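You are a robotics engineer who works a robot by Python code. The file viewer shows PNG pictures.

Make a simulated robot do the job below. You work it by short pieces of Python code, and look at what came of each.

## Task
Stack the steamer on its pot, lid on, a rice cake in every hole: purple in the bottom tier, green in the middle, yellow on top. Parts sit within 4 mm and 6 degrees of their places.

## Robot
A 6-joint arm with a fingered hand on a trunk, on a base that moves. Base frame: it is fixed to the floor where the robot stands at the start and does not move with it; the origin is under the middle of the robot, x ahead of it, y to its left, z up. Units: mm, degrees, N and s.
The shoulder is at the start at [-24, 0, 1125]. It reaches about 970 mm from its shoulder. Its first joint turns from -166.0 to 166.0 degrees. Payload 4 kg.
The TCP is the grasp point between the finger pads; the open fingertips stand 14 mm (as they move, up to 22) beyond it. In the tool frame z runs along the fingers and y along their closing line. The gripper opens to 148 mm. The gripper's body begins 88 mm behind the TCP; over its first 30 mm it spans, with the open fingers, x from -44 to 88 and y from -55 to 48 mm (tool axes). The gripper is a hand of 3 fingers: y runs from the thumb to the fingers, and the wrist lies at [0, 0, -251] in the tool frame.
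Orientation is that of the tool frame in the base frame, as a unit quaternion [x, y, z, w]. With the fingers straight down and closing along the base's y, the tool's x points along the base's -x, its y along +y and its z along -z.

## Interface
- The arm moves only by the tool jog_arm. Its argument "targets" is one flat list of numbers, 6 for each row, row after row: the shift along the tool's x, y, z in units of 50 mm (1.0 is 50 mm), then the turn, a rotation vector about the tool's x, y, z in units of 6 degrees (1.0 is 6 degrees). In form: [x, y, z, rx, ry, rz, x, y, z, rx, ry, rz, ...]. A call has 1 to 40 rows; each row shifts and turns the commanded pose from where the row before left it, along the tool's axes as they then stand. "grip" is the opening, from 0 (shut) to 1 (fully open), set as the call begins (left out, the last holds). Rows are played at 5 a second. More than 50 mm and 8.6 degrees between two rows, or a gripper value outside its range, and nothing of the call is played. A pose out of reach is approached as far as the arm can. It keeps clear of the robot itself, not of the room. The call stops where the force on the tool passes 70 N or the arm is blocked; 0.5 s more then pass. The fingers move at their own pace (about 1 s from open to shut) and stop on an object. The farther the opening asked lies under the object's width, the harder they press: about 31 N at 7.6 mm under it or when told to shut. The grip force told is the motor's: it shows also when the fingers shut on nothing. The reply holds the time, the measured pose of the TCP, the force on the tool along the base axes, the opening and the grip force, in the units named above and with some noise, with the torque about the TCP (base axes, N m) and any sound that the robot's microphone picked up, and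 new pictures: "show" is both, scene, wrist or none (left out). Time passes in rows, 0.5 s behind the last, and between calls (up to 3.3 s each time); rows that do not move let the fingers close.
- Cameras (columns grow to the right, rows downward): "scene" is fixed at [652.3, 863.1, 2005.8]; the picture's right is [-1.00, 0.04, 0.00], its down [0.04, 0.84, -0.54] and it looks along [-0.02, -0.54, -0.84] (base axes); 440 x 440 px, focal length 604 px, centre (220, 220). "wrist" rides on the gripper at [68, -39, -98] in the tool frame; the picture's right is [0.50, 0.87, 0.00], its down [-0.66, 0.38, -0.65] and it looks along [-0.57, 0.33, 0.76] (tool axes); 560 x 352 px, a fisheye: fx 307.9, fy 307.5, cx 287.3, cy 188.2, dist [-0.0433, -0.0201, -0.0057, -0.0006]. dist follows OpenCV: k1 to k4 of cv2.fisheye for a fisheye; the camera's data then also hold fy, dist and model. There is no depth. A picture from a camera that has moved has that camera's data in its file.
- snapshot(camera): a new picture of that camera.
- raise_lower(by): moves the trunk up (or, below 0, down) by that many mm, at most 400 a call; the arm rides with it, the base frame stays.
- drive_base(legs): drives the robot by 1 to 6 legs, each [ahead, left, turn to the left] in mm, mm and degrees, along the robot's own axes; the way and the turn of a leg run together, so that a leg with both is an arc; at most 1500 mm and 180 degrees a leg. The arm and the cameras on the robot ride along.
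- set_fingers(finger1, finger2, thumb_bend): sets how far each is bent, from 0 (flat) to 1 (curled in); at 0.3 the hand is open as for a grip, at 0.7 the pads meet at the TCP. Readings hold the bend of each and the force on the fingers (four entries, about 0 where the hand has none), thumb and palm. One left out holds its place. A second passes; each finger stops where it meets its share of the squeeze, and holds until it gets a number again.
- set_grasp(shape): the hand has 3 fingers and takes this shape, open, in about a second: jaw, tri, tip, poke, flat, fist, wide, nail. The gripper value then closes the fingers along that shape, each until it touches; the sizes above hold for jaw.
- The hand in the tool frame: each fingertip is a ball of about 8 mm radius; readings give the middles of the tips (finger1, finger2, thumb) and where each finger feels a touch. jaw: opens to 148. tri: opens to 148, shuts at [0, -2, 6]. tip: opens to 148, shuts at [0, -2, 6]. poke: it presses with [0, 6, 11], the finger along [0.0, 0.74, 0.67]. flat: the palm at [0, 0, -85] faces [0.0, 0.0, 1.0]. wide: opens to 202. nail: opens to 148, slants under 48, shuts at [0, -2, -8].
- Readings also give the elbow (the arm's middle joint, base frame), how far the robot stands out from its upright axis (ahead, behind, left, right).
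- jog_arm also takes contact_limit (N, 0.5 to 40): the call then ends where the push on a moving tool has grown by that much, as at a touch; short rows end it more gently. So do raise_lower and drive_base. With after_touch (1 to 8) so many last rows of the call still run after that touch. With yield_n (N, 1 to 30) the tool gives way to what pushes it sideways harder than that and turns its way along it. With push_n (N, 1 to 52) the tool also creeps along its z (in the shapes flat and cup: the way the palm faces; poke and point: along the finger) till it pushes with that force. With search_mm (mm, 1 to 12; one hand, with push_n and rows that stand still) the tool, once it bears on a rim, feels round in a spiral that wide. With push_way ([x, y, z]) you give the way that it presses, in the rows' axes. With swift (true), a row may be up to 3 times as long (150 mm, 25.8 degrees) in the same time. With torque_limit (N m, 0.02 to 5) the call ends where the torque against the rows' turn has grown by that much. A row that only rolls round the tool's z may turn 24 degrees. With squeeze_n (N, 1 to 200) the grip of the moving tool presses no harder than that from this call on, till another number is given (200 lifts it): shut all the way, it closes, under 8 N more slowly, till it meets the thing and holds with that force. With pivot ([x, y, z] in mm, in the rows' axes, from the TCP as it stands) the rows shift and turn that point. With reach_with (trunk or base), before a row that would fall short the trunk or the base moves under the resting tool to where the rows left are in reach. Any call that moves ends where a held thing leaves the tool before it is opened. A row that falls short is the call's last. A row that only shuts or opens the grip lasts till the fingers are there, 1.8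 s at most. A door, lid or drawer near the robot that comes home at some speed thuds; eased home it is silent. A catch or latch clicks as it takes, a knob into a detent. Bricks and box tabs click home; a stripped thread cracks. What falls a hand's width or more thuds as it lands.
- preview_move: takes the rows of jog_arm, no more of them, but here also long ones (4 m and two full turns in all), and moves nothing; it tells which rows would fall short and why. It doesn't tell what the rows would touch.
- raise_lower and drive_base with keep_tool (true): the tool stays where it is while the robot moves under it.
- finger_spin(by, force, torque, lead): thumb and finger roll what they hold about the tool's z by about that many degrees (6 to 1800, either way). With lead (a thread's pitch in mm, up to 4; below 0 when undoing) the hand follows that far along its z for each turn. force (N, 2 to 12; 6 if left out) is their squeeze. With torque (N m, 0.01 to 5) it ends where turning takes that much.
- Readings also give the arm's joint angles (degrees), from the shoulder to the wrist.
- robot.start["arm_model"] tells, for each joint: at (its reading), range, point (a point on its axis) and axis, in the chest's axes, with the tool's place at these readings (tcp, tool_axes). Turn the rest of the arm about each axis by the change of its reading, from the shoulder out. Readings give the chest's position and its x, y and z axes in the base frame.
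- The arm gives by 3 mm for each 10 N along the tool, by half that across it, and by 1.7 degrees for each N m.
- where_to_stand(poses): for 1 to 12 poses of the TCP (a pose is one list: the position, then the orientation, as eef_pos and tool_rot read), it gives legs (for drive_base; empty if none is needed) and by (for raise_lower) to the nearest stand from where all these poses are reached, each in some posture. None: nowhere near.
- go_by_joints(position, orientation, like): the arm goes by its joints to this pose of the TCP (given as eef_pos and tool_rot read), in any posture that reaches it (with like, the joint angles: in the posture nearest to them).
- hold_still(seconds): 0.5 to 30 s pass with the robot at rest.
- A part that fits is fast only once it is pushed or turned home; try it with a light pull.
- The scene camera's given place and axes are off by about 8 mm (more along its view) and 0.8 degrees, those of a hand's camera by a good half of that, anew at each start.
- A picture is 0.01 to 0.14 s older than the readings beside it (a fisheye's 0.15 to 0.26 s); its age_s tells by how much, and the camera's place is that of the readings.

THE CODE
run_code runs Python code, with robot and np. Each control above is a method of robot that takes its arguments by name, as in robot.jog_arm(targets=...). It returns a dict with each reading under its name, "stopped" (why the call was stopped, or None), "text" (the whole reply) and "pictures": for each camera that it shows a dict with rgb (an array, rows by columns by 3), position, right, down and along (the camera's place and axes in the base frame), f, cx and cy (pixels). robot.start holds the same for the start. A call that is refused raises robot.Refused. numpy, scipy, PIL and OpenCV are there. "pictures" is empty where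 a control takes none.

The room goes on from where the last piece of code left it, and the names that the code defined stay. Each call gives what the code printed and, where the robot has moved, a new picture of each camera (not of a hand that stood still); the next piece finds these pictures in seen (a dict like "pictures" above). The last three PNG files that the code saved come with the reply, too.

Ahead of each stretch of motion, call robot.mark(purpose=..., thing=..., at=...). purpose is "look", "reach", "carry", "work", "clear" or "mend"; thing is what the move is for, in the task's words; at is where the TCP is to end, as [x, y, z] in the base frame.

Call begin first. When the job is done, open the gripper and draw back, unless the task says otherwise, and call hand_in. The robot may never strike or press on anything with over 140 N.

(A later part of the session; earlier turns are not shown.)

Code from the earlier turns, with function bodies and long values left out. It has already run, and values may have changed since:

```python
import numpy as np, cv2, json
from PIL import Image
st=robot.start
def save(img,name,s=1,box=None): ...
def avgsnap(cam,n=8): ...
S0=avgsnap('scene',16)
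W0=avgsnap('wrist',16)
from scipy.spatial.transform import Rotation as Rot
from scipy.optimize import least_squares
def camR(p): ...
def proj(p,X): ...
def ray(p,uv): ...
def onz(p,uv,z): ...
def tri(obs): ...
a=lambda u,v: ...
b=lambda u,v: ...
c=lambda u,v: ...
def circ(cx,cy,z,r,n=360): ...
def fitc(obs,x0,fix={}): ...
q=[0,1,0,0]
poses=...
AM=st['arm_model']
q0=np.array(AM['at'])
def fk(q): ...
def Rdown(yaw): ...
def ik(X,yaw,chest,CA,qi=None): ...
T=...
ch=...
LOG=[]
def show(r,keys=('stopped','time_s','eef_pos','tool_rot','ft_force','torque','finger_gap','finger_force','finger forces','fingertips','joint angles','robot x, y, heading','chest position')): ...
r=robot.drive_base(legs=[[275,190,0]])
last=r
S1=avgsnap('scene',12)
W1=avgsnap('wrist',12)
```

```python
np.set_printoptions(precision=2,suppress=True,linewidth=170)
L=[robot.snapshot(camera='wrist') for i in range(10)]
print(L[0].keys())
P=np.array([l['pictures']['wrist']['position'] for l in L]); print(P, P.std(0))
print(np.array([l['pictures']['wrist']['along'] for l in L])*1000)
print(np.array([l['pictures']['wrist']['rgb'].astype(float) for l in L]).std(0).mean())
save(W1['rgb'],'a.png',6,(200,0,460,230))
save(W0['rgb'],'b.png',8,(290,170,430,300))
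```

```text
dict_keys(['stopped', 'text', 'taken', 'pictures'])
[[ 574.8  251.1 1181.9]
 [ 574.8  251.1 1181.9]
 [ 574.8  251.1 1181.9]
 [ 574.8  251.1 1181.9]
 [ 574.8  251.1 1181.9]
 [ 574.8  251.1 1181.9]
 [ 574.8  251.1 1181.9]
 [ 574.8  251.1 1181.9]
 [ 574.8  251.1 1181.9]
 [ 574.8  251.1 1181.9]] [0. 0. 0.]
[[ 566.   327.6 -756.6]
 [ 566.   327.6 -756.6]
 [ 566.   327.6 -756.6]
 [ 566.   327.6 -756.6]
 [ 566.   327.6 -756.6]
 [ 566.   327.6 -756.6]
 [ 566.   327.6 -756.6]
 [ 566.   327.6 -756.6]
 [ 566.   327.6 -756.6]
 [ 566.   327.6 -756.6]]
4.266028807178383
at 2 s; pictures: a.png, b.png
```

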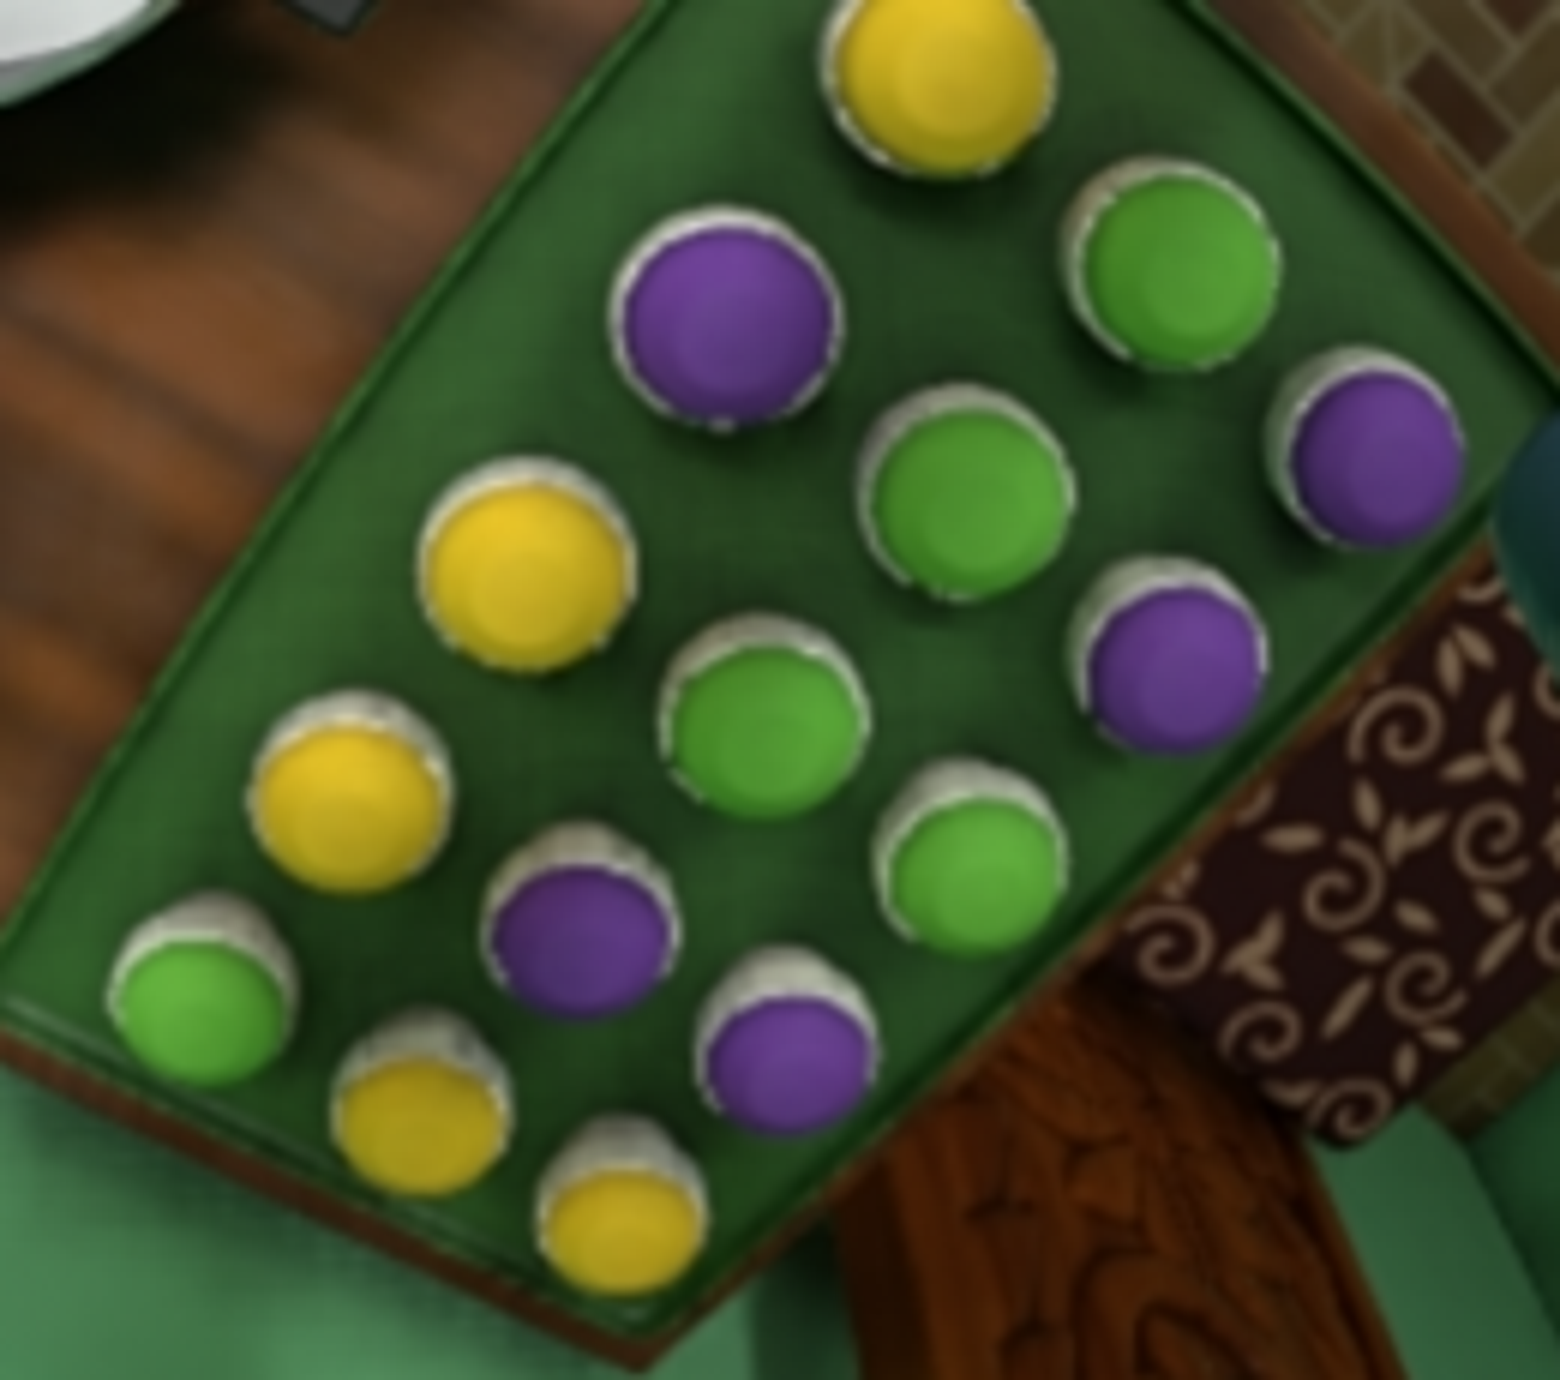

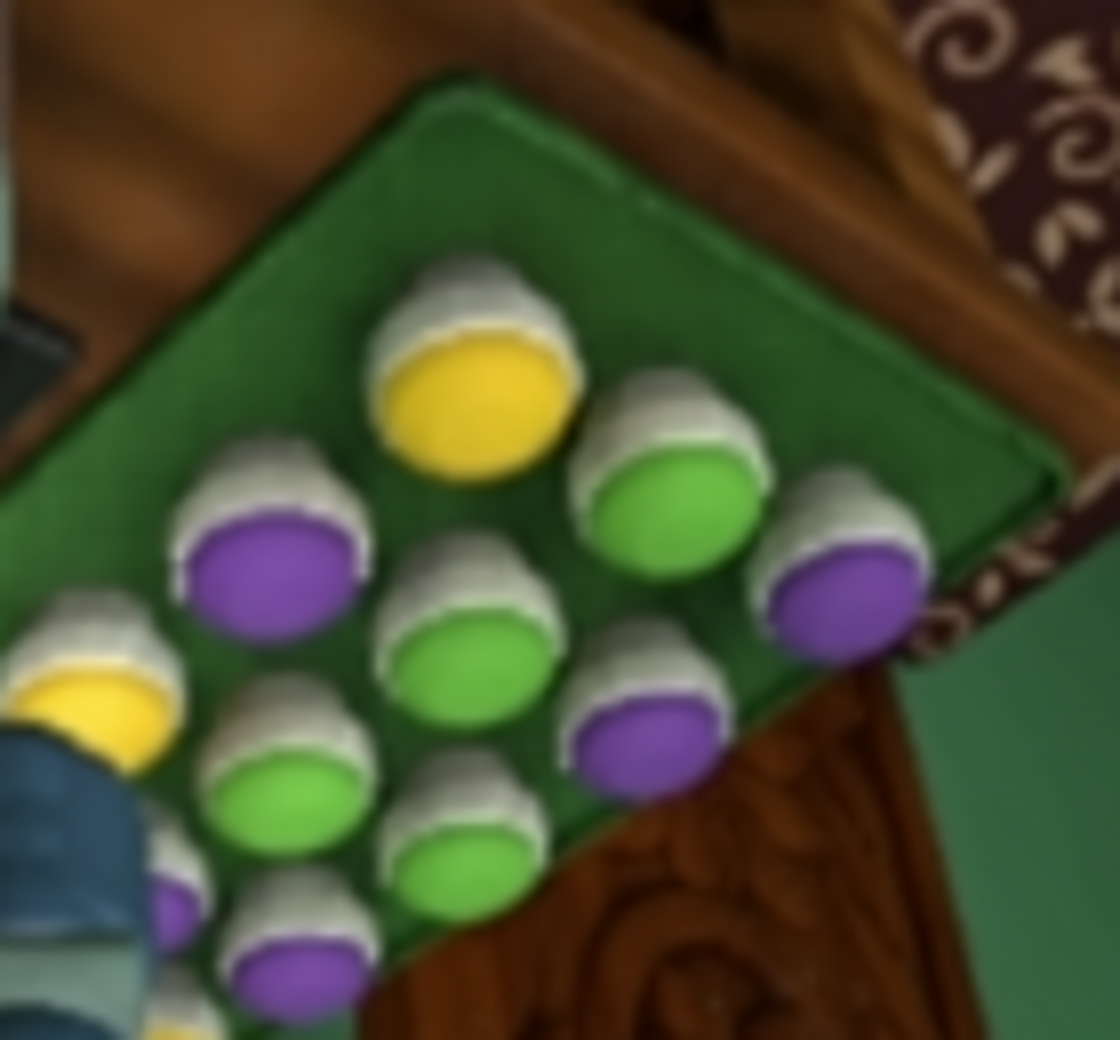

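```python
def pose(r=None):
    r=r or last
    return np.array(r['eef_pos'],float),Rot.from_quat(r['tool_rot'])
def yawof(R):
    x=R.apply([-1,0,0]); return np.degrees(np.arctan2(x[1],x[0]))
YAW=[0.0]
def curyaw():
    y=yawof(pose()[1]); return y+360*np.round((YAW[0]-y)/360)
def path_pts(P,rad):
    # polyline in (x,y,z,yaw) with rounded corners
    P=[np.array(p,float) for p in P]; out=[P[0]]
    for i in range(1,len(P)-1):
        a_,b_,c_=P[i-1],P[i],P[i+1]
        la=np.linalg.norm((b_-a_)[:3]); lc=np.linalg.norm((c_-b_)[:3]); rr=rad[i-1] if hasattr(rad,'__len__') else rad
        ra,rc=(rr if hasattr(rr,'__len__') else (rr,rr))
        fa=min(ra/max(la,1e-6),1.0 if i==1 else .5); fc=min(rc/max(lc,1e-6),1.0 if i==len(P)-2 else .5)
        s=b_+(a_-b_)*fa; e=b_+(c_-b_)*fc
        for t in np.linspace(0,1,16): out.append((1-t)**2*s+2*t*(1-t)*b_+t*t*e)
    out.append(P[-1]); return np.array(out)
def plan(wps,vmax=44,acc=16,rad=40,v0=None,v1=None,wmax=8.0,tilt=None):
    p0,R0=pose(); y0=curyaw()
    pts=path_pts([list(p0)+[y0]]+[list(w) for w in wps],rad)
    d=np.diff(pts,axis=0); seg=np.maximum(np.linalg.norm(d[:,:3],axis=1),np.abs(d[:,3])*vmax/wmax)+1e-9
    s=np.r_[0,np.cumsum(seg)]; Ltot=s[-1]
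    v0=acc*.7 if v0 is None else v0; v1=acc*.5 if v1 is None else v1
    for n in range(1,200):
        k=np.arange(n); v=np.minimum(np.minimum(v0+acc*k,v1+acc*(n-1-k)),vmax)
        if v.sum()>=Ltot: break
    ss=np.cumsum(v)*Ltot/v.sum()
    Q=np.array([np.interp(ss,s,pts[:,j]) for j in range(4)]).T
    err=(R0*Rdown(y0).inv()).as_rotvec()
    rows=[]; p,R=p0,R0
    for i,qq in enumerate(Q):
        f=min(1,(i+1)/max(1,min(4,len(Q))))
        tl=np.zeros(3) if tilt is None else np.array(tilt)
        Rn=Rot.from_rotvec(err*(1-f)+tl*f)*Rdown(qq[3])
        rows.append(list(R.inv().apply(qq[:3]-p)/50)+list(np.degrees((R.inv()*Rn).as_rotvec())/6)); p,R=qq[:3],Rn
    return np.array(rows),Q
def go(wps,grip=None,still=0,kw={},quiet=False,**pk):
    global last
    rows,Q=plan(wps,**pk)
    if still: rows=np.vstack([rows,np.zeros((still,6))])
    args=dict(targets=[float(x) for x in rows.ravel()],**kw)
    if grip is not None: args['grip']=float(grip)
    last=robot.jog_arm(**args); YAW[0]=wps[-1][3]; LOG.append(last)
    if not quiet: show(last,('stopped','time_s','eef_pos','tool_rot','ft_force','torque','finger_gap','finger_force','finger forces'))
    return last
def prev(wps,**pk):
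    rows,Q=plan(wps,**pk); print(len(rows),robot.preview_move(targets=[float(x) for x in rows.ravel()])['text'])
VIEWS={'W0':W0,'W1':W1}; W0['state']=st; W1['state']=last; S0['state']=st; S1['state']=last
def look(name,n=8,scene=True):
    w=avgsnap('wrist',n); w['state']=last; VIEWS[name]=w
    if scene:
        s=avgsnap('scene',n); s['state']=last; VIEWS['S'+name]=s
    return w
VIEWS['S0']=S0; VIEWS['S1']=S1
wp=[[585,-100,1010,0]]
prev(wp)
robot.mark(purpose='reach',thing='bottom tier of the steamer',at=wp[-1][:3])
go(wp,grip=0.3); print(last['text'])
W2=look('W2'); save(W2['rgb'],'c.png',2.5)
```

```text
12 every row is in reach
fingertips at the last pose, as now bent (base frame): [[515.0, -59.0, 1004.0], [657.0, -59.0, 1004.0], [586.0, -182.0, 1004.0]]
stopped: None | time_s: 5.1 | eef_pos: [586.9, -98.0, 1011.0] | tool_rot: [0.001, 1.0, 0.001, 0.0] | ft_force: [-0.2, -0.8, 0.6] | torque: [-0.03, -0.02, 0.02] | finger_gap: 44.8 | finger_force: 0.0 | finger forces: [0.0, 0.1, 0.0, 0.1, 0.0, 0.1]
time_s: 5.1
eef_pos: [586.9, -98.0, 1011.0]
tool_rot: [0.001, 1.0, 0.001, 0.0]
ft_force: [-0.2, -0.8, 0.6]
torque: [-0.03, -0.02, 0.02]
finger_gap: 44.8
finger_force: 0.0
shape: jaw
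bend: [0.58, 0.58, 0.58]
finger forces: [0.0, 0.1, 0.0, 0.1, 0.0, 0.1]
fingertips: [[25.0, 14.8, 6.4], [-25.8, 14.8, 6.6], [0.0, -30.1, 6.1]]
joint angles: [42.2, 14.1, 0.0, 112.2, 6.9, 48.3, -136.5]
elbow: [387.7, 105.9, 1464.7]
joints allow a turn about the tool's z of: [310.0, -30.0]
trunk travel left (down, up): [-275.0, 42.0]
robot x, y, heading: [271.5, 188.8, 0.1]
stands out: [379.0, 278.0, 354.0, 358.0]
chest position: [218.8, 188.4, 1129.4]
chest axes: [[0.9912, 0.0, -0.1323], [0.0, 1.0, 0.0], [0.1323, 0.0, 0.9912]]
at 5 s; pictures: scene, wrist, c.png
```

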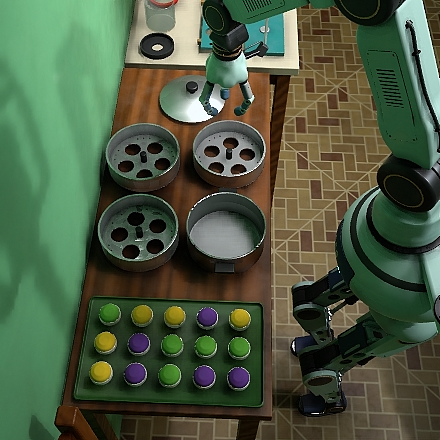

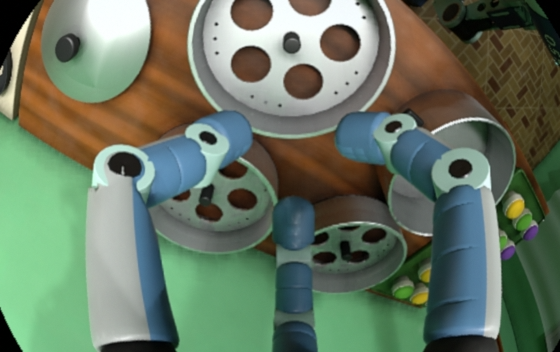

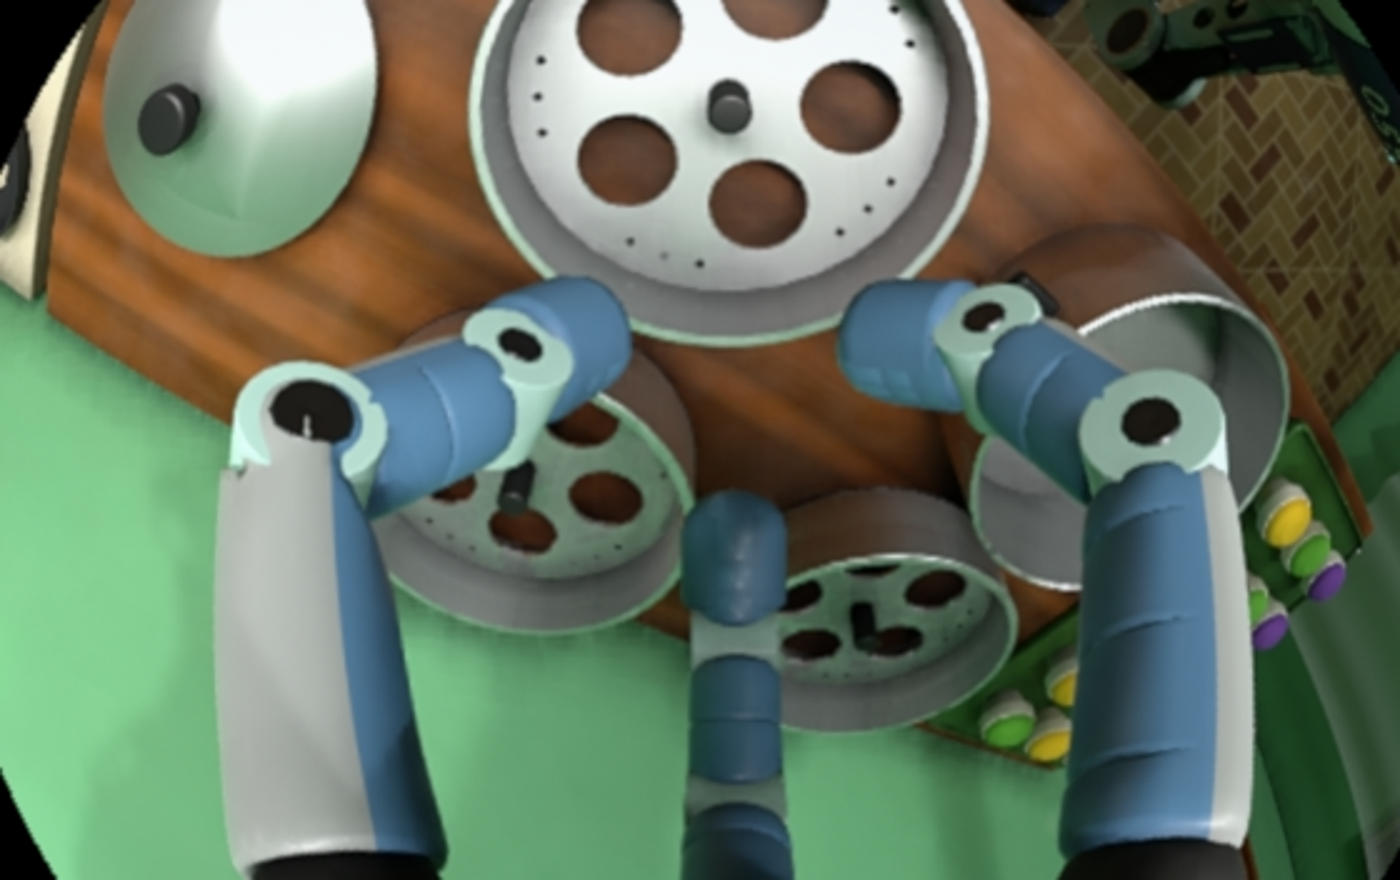

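```python
def corr(p,cw,cs):
    # corrected camera: shift (cam axes) and rotvec (cam axes, degrees)
    c_=cw if p.get('model')=='fisheye' else cs
    R=camR(p); R2=R@Rot.from_rotvec(np.radians(c_[3:6])).as_matrix()
    q=dict(p); q['position']=p['position']+R@np.array(c_[:3]); q['right'],q['down'],q['along']=R2.T
    return q
def blobs(p,col):
    I=p['rgb']; R_,G,B=I[...,0],I[...,1],I[...,2]
    if col=='y': m=(R_>110)&(G>95)&(B<0.45*G)&(G>0.7*R_)&(R_>G)
    if col=='p': m=(B>G+28)&(R_>G+8)&(B>R_)
    if col=='g': m=(G>105)&(B<0.52*G)&(R_<0.72*G)
    n,lab,stt,cen=cv2.connectedComponentsWithStats(m.astype(np.uint8))
    return [(cen[i]+.5,stt[i,4]) for i in range(1,n) if stt[i,4]>60]
cols=['ypyyg','gggpy','ppgpy']  # rows by y, columns from near x to far x
CAKE={}
sp={0:[(900,195),(737,187),(574,180),(411,173),(249,167)],1:[(895,335),(729,328),(560,322),(394,315),(228,308)],2:[(892,487),(720,479),(548,473),(377,466),(206,459)]}
for i in range(3):
    for j in range(5): CAKE[(i,j)]=dict(col=cols[i][j],X=onz(S0,b(*sp[i][j]),824)[0])
obs=[]
for vn in ['S0','W0','W1']:
    p=VIEWS[vn]
    for k,ck in CAKE.items():
        uv=proj(p,ck['X'])[0]; bl=blobs(p,ck['col'])
        d=[np.linalg.norm(x[0]-uv) for x in bl]; j=int(np.argmin(d))
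        bad=(vn=='W0' and k in[(0,2),(0,3),(1,3),(1,4),(2,4)]) or (vn=='W1' and k==(0,0))
        if d[j]<14 and not bad: obs.append((vn,k,bl[j][0]))
print(len(obs))
man={'NRpost':[('S0',a(745,455)),('W2',c(730,112))],'FRpost':[('S0',a(316,466)),('W2',c(512,505)),('W1',c(54,118))],'FLpost':[('S0',a(294,845)),('W0',c(466,628)),('W2',c(866,643))],'knob':[('S0',a(560,126)),('W2',c(161,123)),('W0',c(15,294))],
'NRh0':[('S0',a(754,416)),('W2',c(629,28))],'NRh1':[('S0',a(659,457)),('W2',c(627,159))],'NRh2':[('S0',a(836,473))],
'FRh0':[('S0',a(230,531)),('W2',c(521,531))],
'FLh0':[('S0',a(197,872)),('W2',c(890,640)),('W1',c(311,315))][:2],'FLh1':[('S0',a(280,793)),('W2',c(810,643)),('W0',c(415,587))],'FLh2':[('S0',a(387,829)),('W1',c(303,121))],'FLh3':[('S0',a(375,932)),('W1',c(382,161)),('W2',c(935,589))],'FLh4':[('S0',a(254,958)),('W1',c(372,254)),('W0',c(515,633))]}
man.pop('NRh2'); man.pop('FLh0')
for k,v in man.items():
    print(k,*tri([(VIEWS[n],uv) for n,uv in v]))
    obs+=[(n,k,np.array(uv)) for n,uv in v]
keys=list(CAKE)+list(man)
X0=np.array([CAKE[k]['X'] if k in CAKE else tri([(VIEWS[n],uv) for n,uv in man[k]])[0] for k in keys])
def tipsw(p): 
    s=p['state']; return np.array(s['eef_pos'])+Rot.from_quat(s['tool_rot']).apply(s['fingertips'])
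tipobs=[('S0',0,(280+610/6,1000/6)),('S0',1,(280+160/6,1015/6)),('S1',0,(645/2.6,668/2.6)),('S1',1,(426/2.6,677/2.6))]
def res(x):
    cw,cs=x[:6],x[6:12]; X=x[12:].reshape(-1,3); cams={n:corr(VIEWS[n],cw,cs) for n in VIEWS}; o=[]
    for n,k,uv in obs: o+=list((proj(cams[n],X[keys.index(k)])[0]-uv)/0.5)
    for n,i,uv in tipobs: o+=list((proj(cams[n],tipsw(VIEWS[n])[i])[0]-uv)/0.7)
    o+=list(cw/[3,3,3,.4,.4,.4])+list(cs/[6,6,12,.6,.6,.6])
    o+=list((X[:15,2]-X[:15,2].mean())/0.7)
    return np.array(o)
rr=least_squares(res,np.r_[np.zeros(12),X0.ravel()],loss='soft_l1')
CW,CS=rr.x[:6],rr.x[6:12]; print(CW,CS,np.sqrt(np.mean(rr.fun**2)))
PT=dict(zip(keys,rr.x[12:].reshape(-1,3)))
for k in keys: print(k,PT[k])
print(rr.fun[:2*len(obs)+8].reshape(-1,2).T*.5)
```

```text
39
NRpost [ 581.74 -101.5   830.29] [np.float64(6.235880931583705), np.float64(6.235880931583889)]
FRpost [ 792.45 -102.31  839.12] [np.float64(9.07289398883709), np.float64(3.49990527547918), np.float64(9.816729094959259)]
FLpost [801.69 124.25 836.72] [np.float64(4.427464888498836), np.float64(1.3301569909448903), np.float64(4.244864243953288)]
knob [ 673.99 -335.54  834.96] [np.float64(2.6588585003444645), np.float64(3.597287649254328), np.float64(4.210836067997917)]
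NRh0 [ 574.47 -150.37  802.23] [np.float64(5.973290580775657), np.float64(5.973290580775576)]
NRh1 [ 625.3  -124.55  802.05] [np.float64(5.501969932539352), np.float64(5.501969932539225)]
FRh0 [845.45 -83.74 805.52] [np.float64(2.7160479976138396), np.float64(2.7160479976138254)]
FLh1 [809.34  85.18 827.1 ] [np.float64(5.0562280669344455), np.float64(14.490339143398653), np.float64(16.80150506793841)]
FLh2 [768.27  75.96 772.35] [np.float64(2.3698277977716518), np.float64(2.3698277977716358)]
FLh3 [761.87 152.66 809.06] [np.float64(8.808621954750024), np.float64(7.706249247737272), np.float64(4.431131996821068)]
FLh4 [820.78 163.59 806.59] [np.float64(5.239519704684734), np.float64(7.458611936969853), np.float64(4.090275255015843)]
[-2.01  2.37  1.76  0.22  0.07 -0.42] [ 6.15 -0.51 20.52  0.35  0.27 -0.42] 1.8113344209722795
(0, 0) [573.94 337.29 834.84]
(0, 1) [640.75 331.58 834.54]
(0, 2) [708.43 326.42 834.64]
(0, 3) [775.66 321.12 834.63]
(0, 4) [843.5  315.33 834.99]
(1, 0) [578.27 399.46 834.9 ]
(1, 1) [645.73 394.06 834.95]
(1, 2) [713.32 388.41 834.82]
(1, 3) [780.43 383.7  834.67]
(1, 4) [847.9  378.06 834.7 ]
(2, 0) [583.23 461.94 834.58]
(2, 1) [650.53 456.46 834.55]
(2, 2) [718.15 450.67 834.88]
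(2, 3) [785.34 445.78 834.46]
(2, 4) [852.97 440.44 834.75]
NRpost [ 576.02 -103.05  842.61]
FRpost [ 785.97 -100.22  847.18]
FLpost [789.98 118.35 844.49]
knob [ 663.58 -319.69  855.51]
NRh0 [ 569.32 -149.74  817.34]
NRh1 [ 617.95 -124.62  817.04]
FRh0 [830.87 -84.57 817.96]
FLh1 [797.85  82.68 840.82]
FLh2 [749.72  95.74 818.37]
FLh3 [755.24 149.31 815.68]
FLh4 [807.67 163.81 820.52]
[[-0.2   0.18  0.18  0.13 -0.06 -0.04  0.02  0.03  0.18 -0.01  0.11  0.04 -0.07  0.17 -0.16  0.1  -0.12  0.02  0.2   0.21  0.07 -0.09  0.11  0.29 -0.06  0.11 -0.02
  -0.01 -0.03 -0.23 -0.21 -0.06 -0.07  0.03  0.11  0.02 -0.18  0.04  0.12  0.12 -0.03 -0.06 -0.14  1.09 -0.25 -2.1   0.48 -0.01  0.06 -0.03 -0.13  0.03 -0.    0.
  -0.19  0.14 -0.22 -0.03  0.66  0.23 -0.34 -0.13 -0.37  0.11  0.23 -0.05 -0.48 -0.16  0.74 -1.39  0.11]
 [-0.02 -0.22 -0.06 -0.06  0.08  0.23  0.1  -0.    0.03 -0.04 -0.2  -0.2   0.05 -0.08 -0.09 -0.15  0.05 -0.65  0.02 -0.24 -0.23 -0.07 -0.   -0.15  0.28  0.13  0.12
   0.11  0.08 -0.1   0.07  0.11  0.11  0.01  0.19  0.12 -0.01  0.07 -0.1   0.03  0.03 -0.25  0.26 -0.28  0.26 -0.93  0.31 -0.1   0.05 -0.07 -0.04 -0.04 -0.   -0.
  -0.23 -0.09 -1.58 -5.71  9.25  0.74  0.04  0.84 -0.18  0.07  0.83 -0.04  0.22  0.54 -0.16  0.23 -0.81]]
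at 5 s; pictures: none, as the robot has not moved
```

```python
def totool(p,cw):
    # camera expressed in the tool frame
    s=p['state']; q=corr(p,cw,CS); R=Rot.from_quat(s['tool_rot']); t=np.array(s['eef_pos'])
    q=dict(q); q['position']=R.inv().apply(q['position']-t)
    for k in ['right','down','along']: q[k]=R.inv().apply(q[k])
    return q
for n in ['W0','W1','W2']:
    q=totool(VIEWS[n],np.zeros(6)); print(q['position'],q['right']*100,q['down']*100,q['along']*100)
def fing(p,az,uv,w):
    er=np.array([np.cos(np.radians(az)),np.sin(np.radians(az)),0]); et=np.cross([0,0,1],er)
    sgn=np.sign(p['position']@et); d=ray(p,uv)[0]; t=(sgn*w-p['position']@et)/(d@et); X=p['position']+t*d
    return np.array([X@er,X[2]])
for cw in [np.zeros(6),CW]:
  for w in [8,10]:
    print('w',w)
    for n,D in [('W1',{-90:[(266,240),(227,405)],30:[(1203,248),(1257,415)]}),('W2',{-90:[(520,345),(311,406)],30:[(983,317),(1151,420)]})]:
        q=totool(VIEWS[n],cw)
        for az,l in D.items():
            J=[fing(q,az,c(*x),w) for x in l]; print(n,az,J,np.linalg.norm(J[0]-J[1]))
save(VIEWS['SW2']['rgb'],'a.png',10,(190,30,290,130))
```

```text
[ 67.32 -39.53 -97.6 ] [50.12 86.53  0.18] [-65.49  38.07 -65.28] [-56.55  32.6   75.75]
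[ 68.52 -40.14 -98.24] [50.17 86.5  -0.19] [-65.61  37.9  -65.26] [-56.38  32.87  75.77]
[ 68.62 -40.44 -97.68] [50.07 86.56  0.01] [-65.46  37.87 -65.43] [-56.64  32.75  75.63]
w 8
W1 -90 [array([78.05, -9.89]), array([ 65.83, -41.54])] 33.922395590928936
W1 30 [array([ 81.09, -14.3 ]), array([ 69.87, -45.64])] 33.28578915513131
W2 -90 [array([37.13, -8.5 ]), array([ 57.43, -35.94])] 34.13891069333785
W2 30 [array([46.33, -7.7 ]), array([ 58.22, -38.81])] 33.30168411447891
w 10
W1 -90 [array([ 76.79, -12.81]), array([ 64.98, -43.41])] 32.80142996993752
W1 30 [array([ 79.72, -17.05]), array([ 68.86, -47.36])] 32.19483997782854
W2 -90 [array([ 37.24, -11.44]), array([ 56.87, -37.98])] 33.01256819178319
W2 30 [array([ 46.1 , -10.64]), array([ 57.6 , -40.73])] 32.2157601288848
w 8
W1 -90 [array([ 76.08, -15.55]), array([ 64.46, -45.19])] 31.83720678315352
W1 30 [array([ 77.56, -15.32]), array([ 66.42, -46.43])] 33.0501540501652
W2 -90 [array([ 37.65, -13.64]), array([ 56.63, -39.8 ])] 32.32171604296423
W2 30 [array([43.27, -9.12]), array([ 54.96, -39.77])] 32.80649428406237
w 10
W1 -90 [array([ 74.83, -18.46]), array([ 63.62, -47.06])] 30.719495556824587
W1 30 [array([ 76.17, -18.11]), array([ 65.4 , -48.18])] 31.93864829850045
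W2 -90 [array([ 37.76, -16.59]), array([ 56.08, -41.84])] 31.18891342737952
W2 30 [array([ 43.02, -12.09]), array([ 54.33, -41.71])] 31.709009072978073
at 5 s; pictures: a.png
```

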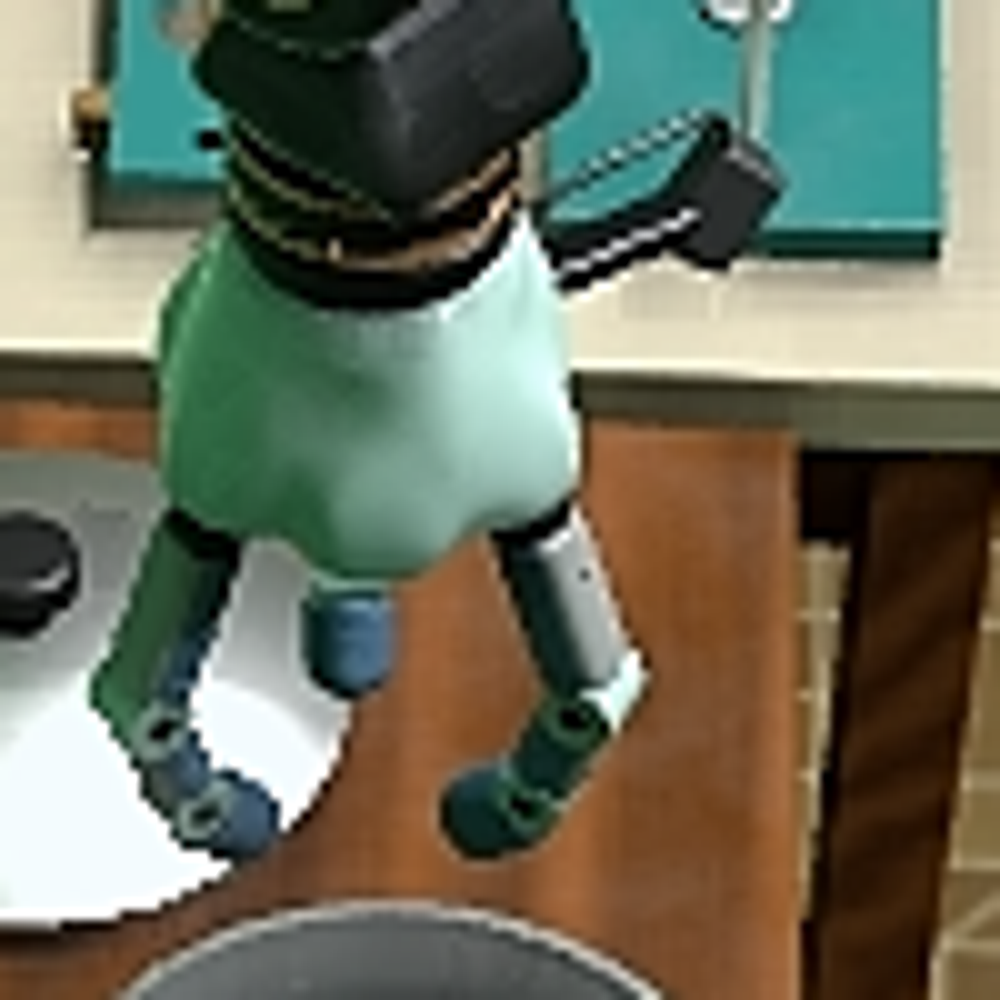

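```python
from scipy.ndimage import map_coordinates, gaussian_filter1d
def samp(I,uv):
    sh=uv.shape[:-1]; u=uv.reshape(-1,2)
    return np.stack([map_coordinates(I[...,k],[u[:,1]-.5,u[:,0]-.5],order=1,mode='nearest') for k in range(3)],-1).reshape(*sh,3)
def finger_chain(tip):
    tip=np.array(tip,float); r_=np.hypot(tip[0],tip[1]); er=np.array([tip[0],tip[1],0])/r_
    dj=(np.interp(r_,[8,30,82],[24,41,77]),np.interp(r_,[8,30,82],[-7,-11,-15])); mj=(np.interp(r_,[8,30,82],[46,56,65]),np.interp(r_,[8,30,82],[-33,-40,-46]))
    return [tip,er*dj[0]+[0,0,dj[1]],er*mj[0]+[0,0,mj[1]],er*38+[0,0,-100]]
def handmask(p,cam,pad=4):
    s=p['state']; R=Rot.from_quat(s['tool_rot']); t=np.array(s['eef_pos']); H,W=p['rgb'].shape[:2]; m=np.zeros((H,W),np.uint8)
    def ball(X,rad):
        uv=proj(cam,X)[0]; d=np.linalg.norm(X-cam['position'])
        if (X-cam['position'])@cam['along']>0: cv2.circle(m,(int(uv[0]),int(uv[1])),int(cam['f']*np.arcsin(min(.9,rad/d))*1.08+1),1,-1)
    for tip in s['fingertips']:
        ch=finger_chain(tip)
        for A,B in zip(ch[:-1],ch[1:]):
            for f in np.linspace(0,1,12): ball(t+R.apply(A+(B-A)*f),9+pad)
    if p.get('model')=='fisheye':
        yy,xx=np.mgrid[:H,:W]; m[np.hypot(xx-p['cx'],yy-p['cy'])>305]=1
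    else:
        for z in np.linspace(-95,-260,12): ball(t+R.apply([0,0,z]),62)
        ball(t+R.apply([75,-43,-110]),35); ball(t+R.apply([0,0,-250]),85)
        wr=t+R.apply([0,0,-250]); el=np.array(s['elbow'])
        for f in np.linspace(0,1,20): ball(wr+(el-wr)*f,75)
    return m
def edges(p,cam,C,kind,w,mask):
    uv=proj(cam,C); T=np.roll(uv,-1,0)-np.roll(uv,1,0); N=np.c_[T[:,1],-T[:,0]]; N/=np.linalg.norm(N,axis=1)[:,None]
    N*=np.sign(np.sum(N*(uv-uv.mean(0)),1).mean())
    ts=np.arange(-w-3,w+3.01,.25); G=uv[:,None]+N[:,None]*ts[None,:,None]; I=samp(p['rgb'],G); H,W=mask.shape
    lum=I.mean(-1); out=[]
    if kind=='hole': sc_=gaussian_filter1d((I[...,1]+I[...,2])/2,3,axis=1,order=1)*4
    elif kind=='ridge': sc_=-gaussian_filter1d(lum,4,axis=1,order=2)*16
    elif kind=='dark': sc_=gaussian_filter1d(lum,3,axis=1,order=1)*4
    elif kind=='lid': sc_=-gaussian_filter1d((I[...,1]+I[...,2])/2,3,axis=1,order=1)*4
    for i in range(len(uv)):
        u,v=uv[i]
        if not(3<u<W-3 and 3<v<H-3) or mask[int(v),int(u)]: continue
        j=12+int(np.argmax(sc_[i,12:-12]))
        if j in(12,len(ts)-13): continue
        s_=sc_[i]; dj=.5*(s_[j-1]-s_[j+1])/(s_[j-1]-2*s_[j]+s_[j+1]-1e-9)
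        if kind=='hole':
            ci,co=I[i,j-8],I[i,j+8]
            if s_[j]<8 or ci[0]<ci[1]-2 or co[1]<co[0]-8: continue
        elif s_[j]<(4 if kind=='ridge' else 6): continue
        out.append((i,uv[i]+N[i]*(ts[j]+.25*dj),N[i]))
    return out
M=dict(zf=817.,Rh=44.,rh=18.5,zr=855.,rr=88.,NRx=576.,NRy=-103.,NRa=262.,FRx=786.,FRy=-100.,FRa=19.,FLx=790.,FLy=118.,FLa=68.5,Px=592.,Py=132.,Pz=874.,Pr=88.)
def tiercircs(M,T,dz=0):
    o={}
    for h in range(5):
        an=np.radians(M[T+'a']+72*h); o[(T,h)]=(circ(M[T+'x']+M['Rh']*np.cos(an),M[T+'y']+M['Rh']*np.sin(an),M['zf']+dz,M['rh'],32),'hole')
    o[(T,'rim')]=(circ(M[T+'x'],M[T+'y'],M['zr']+dz,M['rr'],120),'ridge'); return o
def circs(M):
    o={}
    for T in ['NR','FR','FL']: o.update(tiercircs(M,T))
    o[('P','rim')]=(circ(M['Px'],M['Py'],M['Pz'],M['Pr'],120),'ridge'); return o
def overlay(p,cam,Cs,name,s=2.5,pts=None,box=None):
    I=cv2.resize(np.clip(p['rgb'],0,255).astype(np.uint8),None,fx=s,fy=s,interpolation=cv2.INTER_CUBIC)
    for C in Cs:
        for u in proj(cam,C): 
            if np.all(np.abs(u)<5000): cv2.circle(I,(int(u[0]*s),int(u[1]*s)),1,(255,0,0),-1)
    if pts is not None:
        for u in pts: cv2.circle(I,(int(u[0]*s),int(u[1]*s)),1,(0,255,255),-1)
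    if box: I=I[int(box[1]*s):int(box[3]*s),int(box[0]*s):int(box[2]*s)]
    Image.fromarray(I).save(name)
Cs=[v[0] for v in circs(M).values()]
overlay(W2,corr(W2,CW,CS),Cs,'c.png'); overlay(S0,corr(S0,CW,CS),Cs,'a.png',5,box=(80,60,290,290)); overlay(W1,corr(W1,CW,CS),Cs,'b.png')
```

```text
at 5 s; pictures: c.png, a.png, b.png
```

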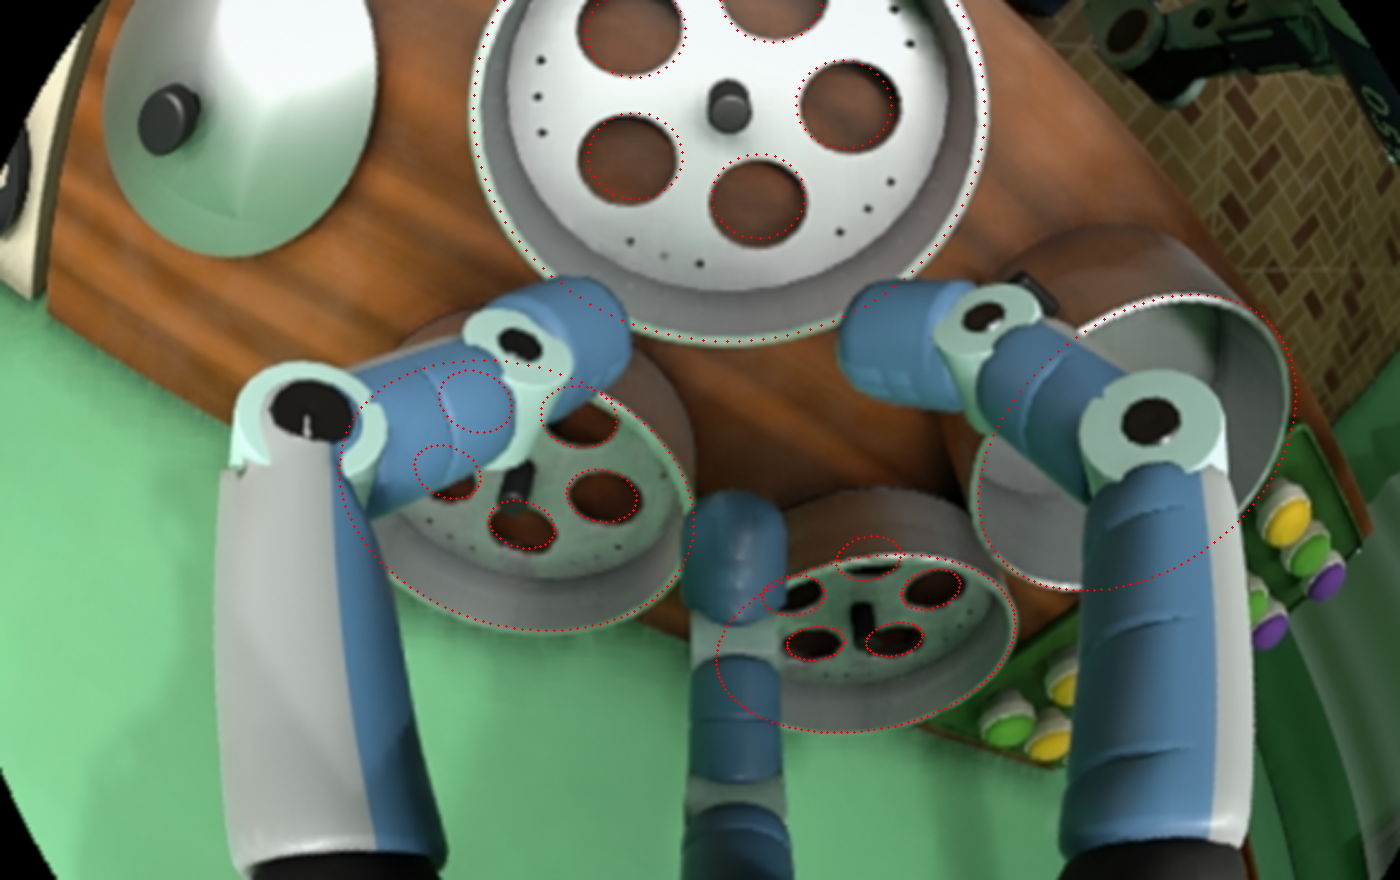

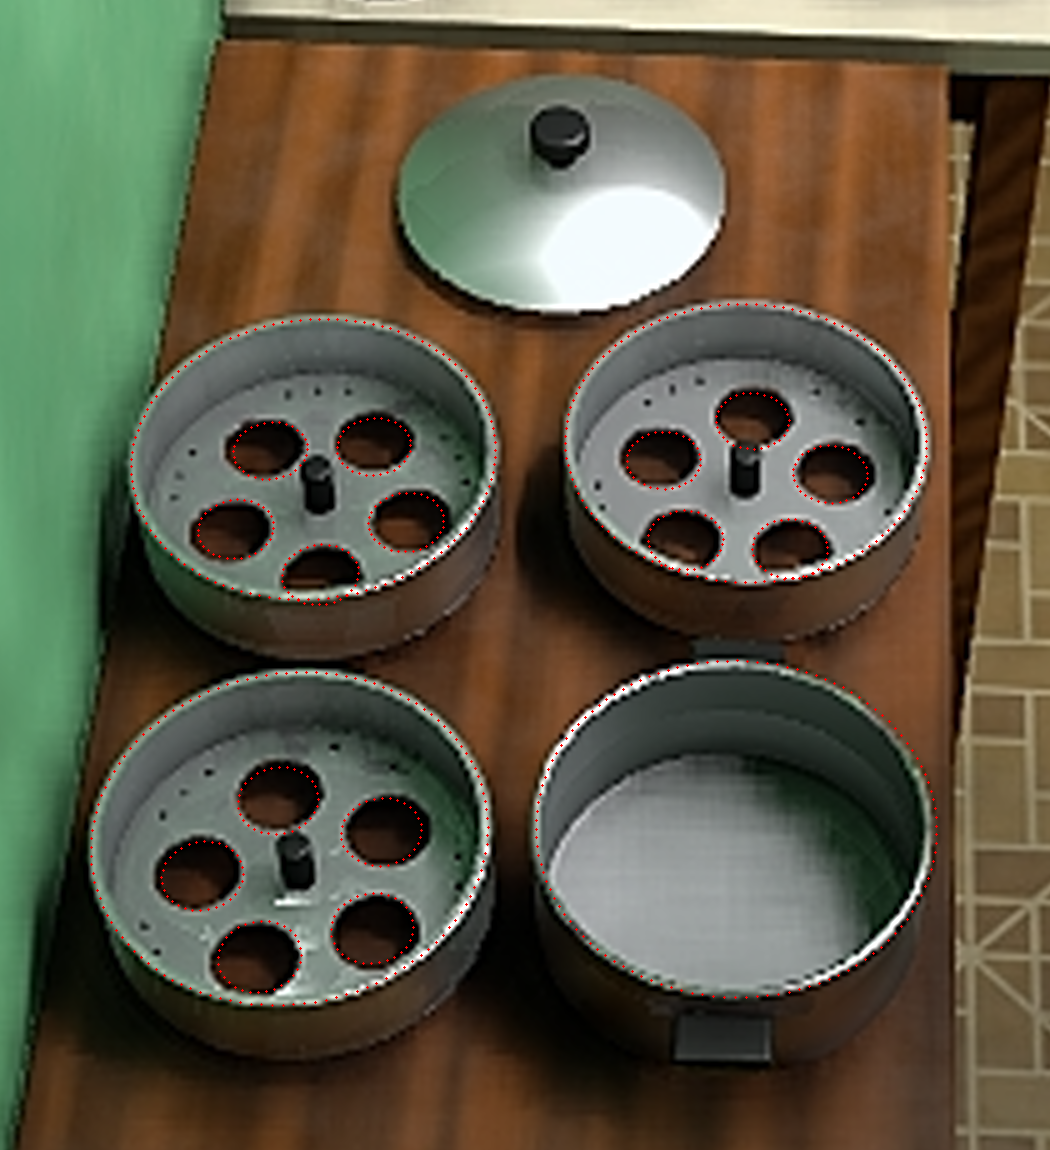

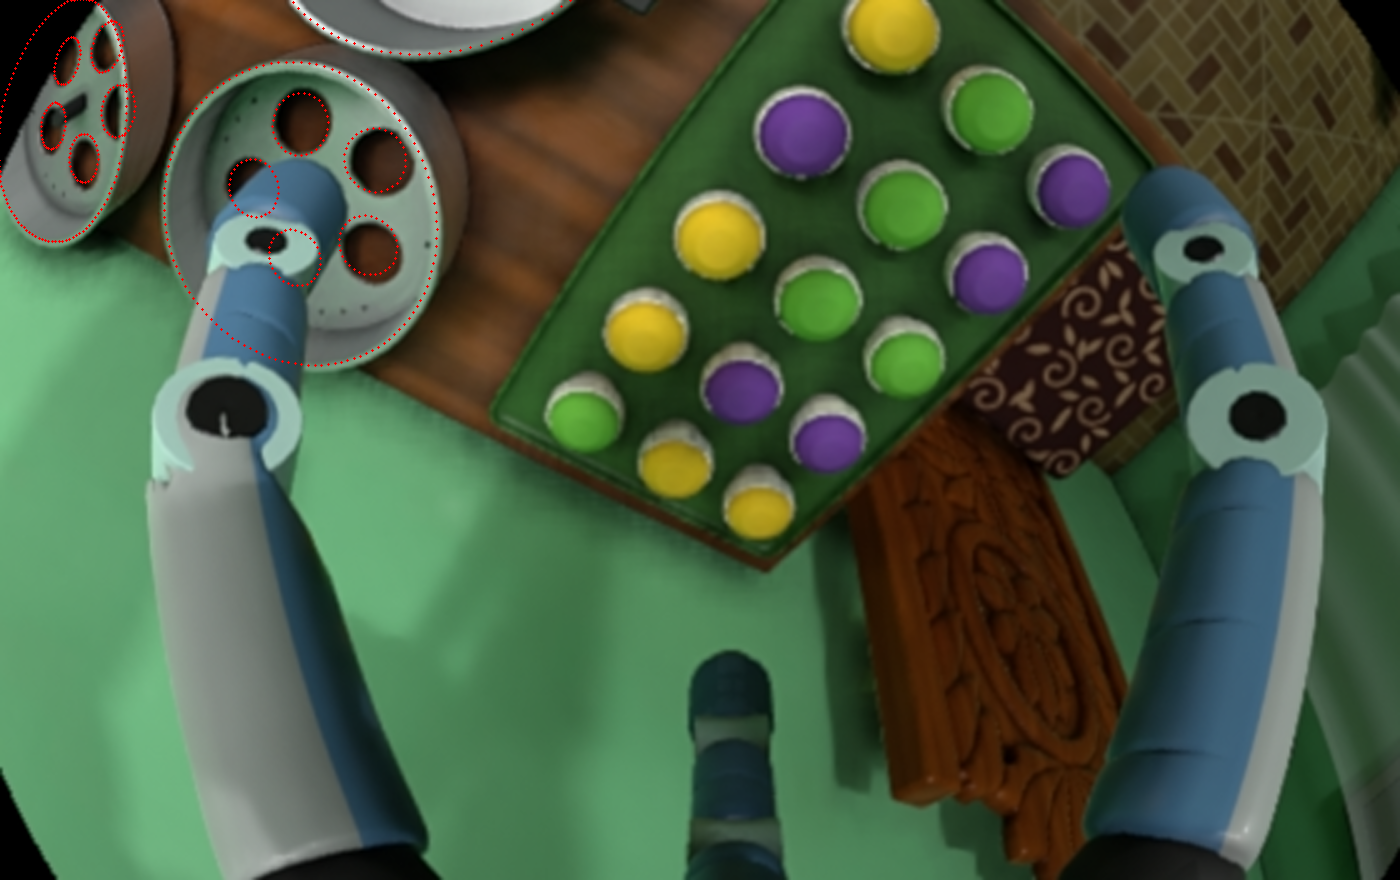

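```python
obs=[o for o in obs if not(isinstance(o[1],str) and 'h' in o[1][2:3]) and not (o[0]=='W0' and o[1]=='knob') and not (o[0]=='W1' and o[1]=='FRpost')]
keys=list(CAKE)+['NRpost','FRpost','FLpost','knob']
DV={}
def cam(n,cw=None,cs=None,dv=None):
    p=VIEWS[n] if isinstance(n,str) else n
    cw=CW if cw is None else cw; cs=CS if cs is None else cs
    if dv is None: dv=DV.get(n,np.zeros(6)) if isinstance(n,str) else np.zeros(6)
    return corr(p,cw+dv,cs)
def collect(use,w,M,cf=None):
    E=[]; C=(cf or circs)(M)
    for n,parts in use.items():
        p=VIEWS[n]; cm=cam(n); mask=handmask(p,cm)
        for k,(P,kind) in C.items():
            if k[0] not in parts: continue
            e=edges(p,cm,P,kind,w,mask)
            if kind=='hole':
                rim=C[(k[0],'rim')][0]; c0=rim.mean(0); d=cm['position']-P; Xr=P+d*((c0[2]-P[:,2])/d[:,2])[:,None]
                ok=np.hypot(Xr[:,0]-c0[0],Xr[:,1]-c0[1])<M['rr']-7
                e=[x for x in e if ok[x[0]]]
            if len(e)>3: E.append((n,k,np.array([x[0] for x in e]),np.array([x[1] for x in e]),np.array([x[2] for x in e])))
    return E
def BA(use,w,extra=None,cf=None,verbose=True):
    global CW,CS,M,PT,DV,EE
    cf=cf or circs
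    E=collect(use,w,M,cf); EE=E; mk=list(M); names=sorted(set(list(use)+[o[0] for o in obs]+[o[0] for o in tipobs])); wv=[n for n in names if VIEWS[n].get('model')=='fisheye']
    M0=np.array([M[k] for k in mk])
    x0=np.r_[CW,CS,M0,np.ravel([PT[k] for k in keys]),np.ravel([DV.get(n,np.zeros(6)) for n in wv])]
    def unpack(x):
        i=12+len(mk); j=i+3*len(keys)
        return x[:6],x[6:12],dict(zip(mk,x[12:i])),x[i:j].reshape(-1,3),dict(zip(wv,x[j:].reshape(-1,6)))
    ob={n:([keys.index(k) for m,k,uv in obs if m==n],np.array([uv for m,k,uv in obs if m==n])) for n in names}
    def res(x):
        cw,cs,m,X,dv=unpack(x); cams={n:cam(n,cw,cs,dv.get(n,np.zeros(6))) for n in names}; C=cf(m); o=[]
        for n,k,idx,uv,N in E: o.append(np.sum((proj(cams[n],C[k][0][idx])-uv)*N,1)/(0.6 if C[k][1]=='hole' else 0.9))
        for n in names:
            if len(ob[n][0]): o.append(((proj(cams[n],X[ob[n][0]])-ob[n][1])/0.4).ravel())
        for n,i,uv in tipobs: o.append((proj(cams[n],tipsw(VIEWS[n])[i])[0]-uv)/0.7)
        o+=[cw/[3,3,3,.4,.4,.4],cs/[6,6,12,.6,.6,.6],(X[:15,2]-X[:15,2].mean())/0.5,(np.array([m[k] for k in mk])-M0)/100]
        o+=[dv[n]/[.4,.4,.4,.07,.07,.07] for n in wv]
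        if extra: o+=extra(cw,cs,m,dict(zip(keys,X)),cams)
        return np.concatenate(o)
    rr=least_squares(res,x0,loss='soft_l1',max_nfev=15)
    CW,CS,M,X,dv=unpack(rr.x); DV.update(dv); PT.update(dict(zip(keys,X)))
    if verbose:
        sd=np.sqrt(np.diag(np.linalg.inv(rr.jac.T@rr.jac)))
        print('rms',np.sqrt(np.mean(rr.fun**2)),len(rr.fun)); print('CW',CW,sd[:6]); print('CS',CS,sd[6:12])
        print({k:(round(float(M[k]),1),round(float(sd[12+i]),1)) for i,k in enumerate(mk)}); print({k:v for k,v in dv.items()})
USE={'S0':['NR','FR','FL','P'],'SW2':['NR','FR','FL','P'],'W0':['NR','FL','P'],'W1':['FL','P','FR'],'W2':['NR','FR','FL','P']}
BA(USE,4,verbose=False); BA(USE,2.5,verbose=False); BA(USE,2)
for k in keys: print(k,PT[k])
Cs=[v[0] for v in circs(M).values()]
overlay(W2,cam('W2'),Cs,'c.png'); overlay(W0,cam('W0'),Cs,'b.png')
```

```text
rms 0.4710846373267227 3067
CW [-2.82  0.94 -0.22  0.19  0.07 -0.17] [1.72 2.55 1.43 0.09 0.11 0.11]
CS [ 0.06  1.3  23.43  0.46  0.58 -0.3 ] [2.02 1.8  3.75 0.08 0.09 0.11]
{'zf': (819.8, 2.9), 'Rh': (46.7, 0.2), 'rh': (19.3, 0.1), 'zr': (858.5, 2.8), 'rr': (86.8, 0.3), 'NRx': (573.7, 1.2), 'NRy': (-101.8, 2.4), 'NRa': (261.3, 0.2), 'FRx': (783.2, 1.5), 'FRy': (-99.2, 2.4), 'FRa': (20.2, 0.2), 'FLx': (787.5, 1.3), 'FLy': (118.3, 2.0), 'FLa': (66.7, 0.2), 'Px': (592.2, 1.0), 'Py': (131.0, 2.0), 'Pz': (874.5, 2.8), 'Pr': (86.1, 0.3)}
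{'W0': array([-0.1 , -0.59, -0.53,  0.05, -0.02, -0.01]), 'W1': array([-0.6 ,  0.21,  0.58,  0.03, -0.05, -0.06]), 'W2': array([ 1.86,  0.18, -0.01, -0.12,  0.17,  0.06])}
(0, 0) [573.44 336.02 834.13]
(0, 1) [640.14 329.93 833.91]
(0, 2) [707.89 324.62 834.01]
(0, 3) [775.13 319.08 834.04]
(0, 4) [843.05 312.96 834.3 ]
(1, 0) [577.83 398.23 834.26]
(1, 1) [645.39 392.6  834.29]
(1, 2) [713.05 386.69 834.19]
(1, 3) [780.14 381.77 834.09]
(1, 4) [847.55 375.88 834.15]
(2, 0) [583.   460.89 834.07]
(2, 1) [650.42 455.14 834.03]
(2, 2) [718.1  449.06 834.31]
(2, 3) [785.29 443.86 833.97]
(2, 4) [852.87 438.3  834.21]
NRpost [ 573.31 -101.86  844.5 ]
FRpost [782.86 -99.39 848.05]
FLpost [787.5  118.34 846.17]
knob [ 659.82 -317.91  856.4 ]
at 5 s; pictures: c.png, b.png
```

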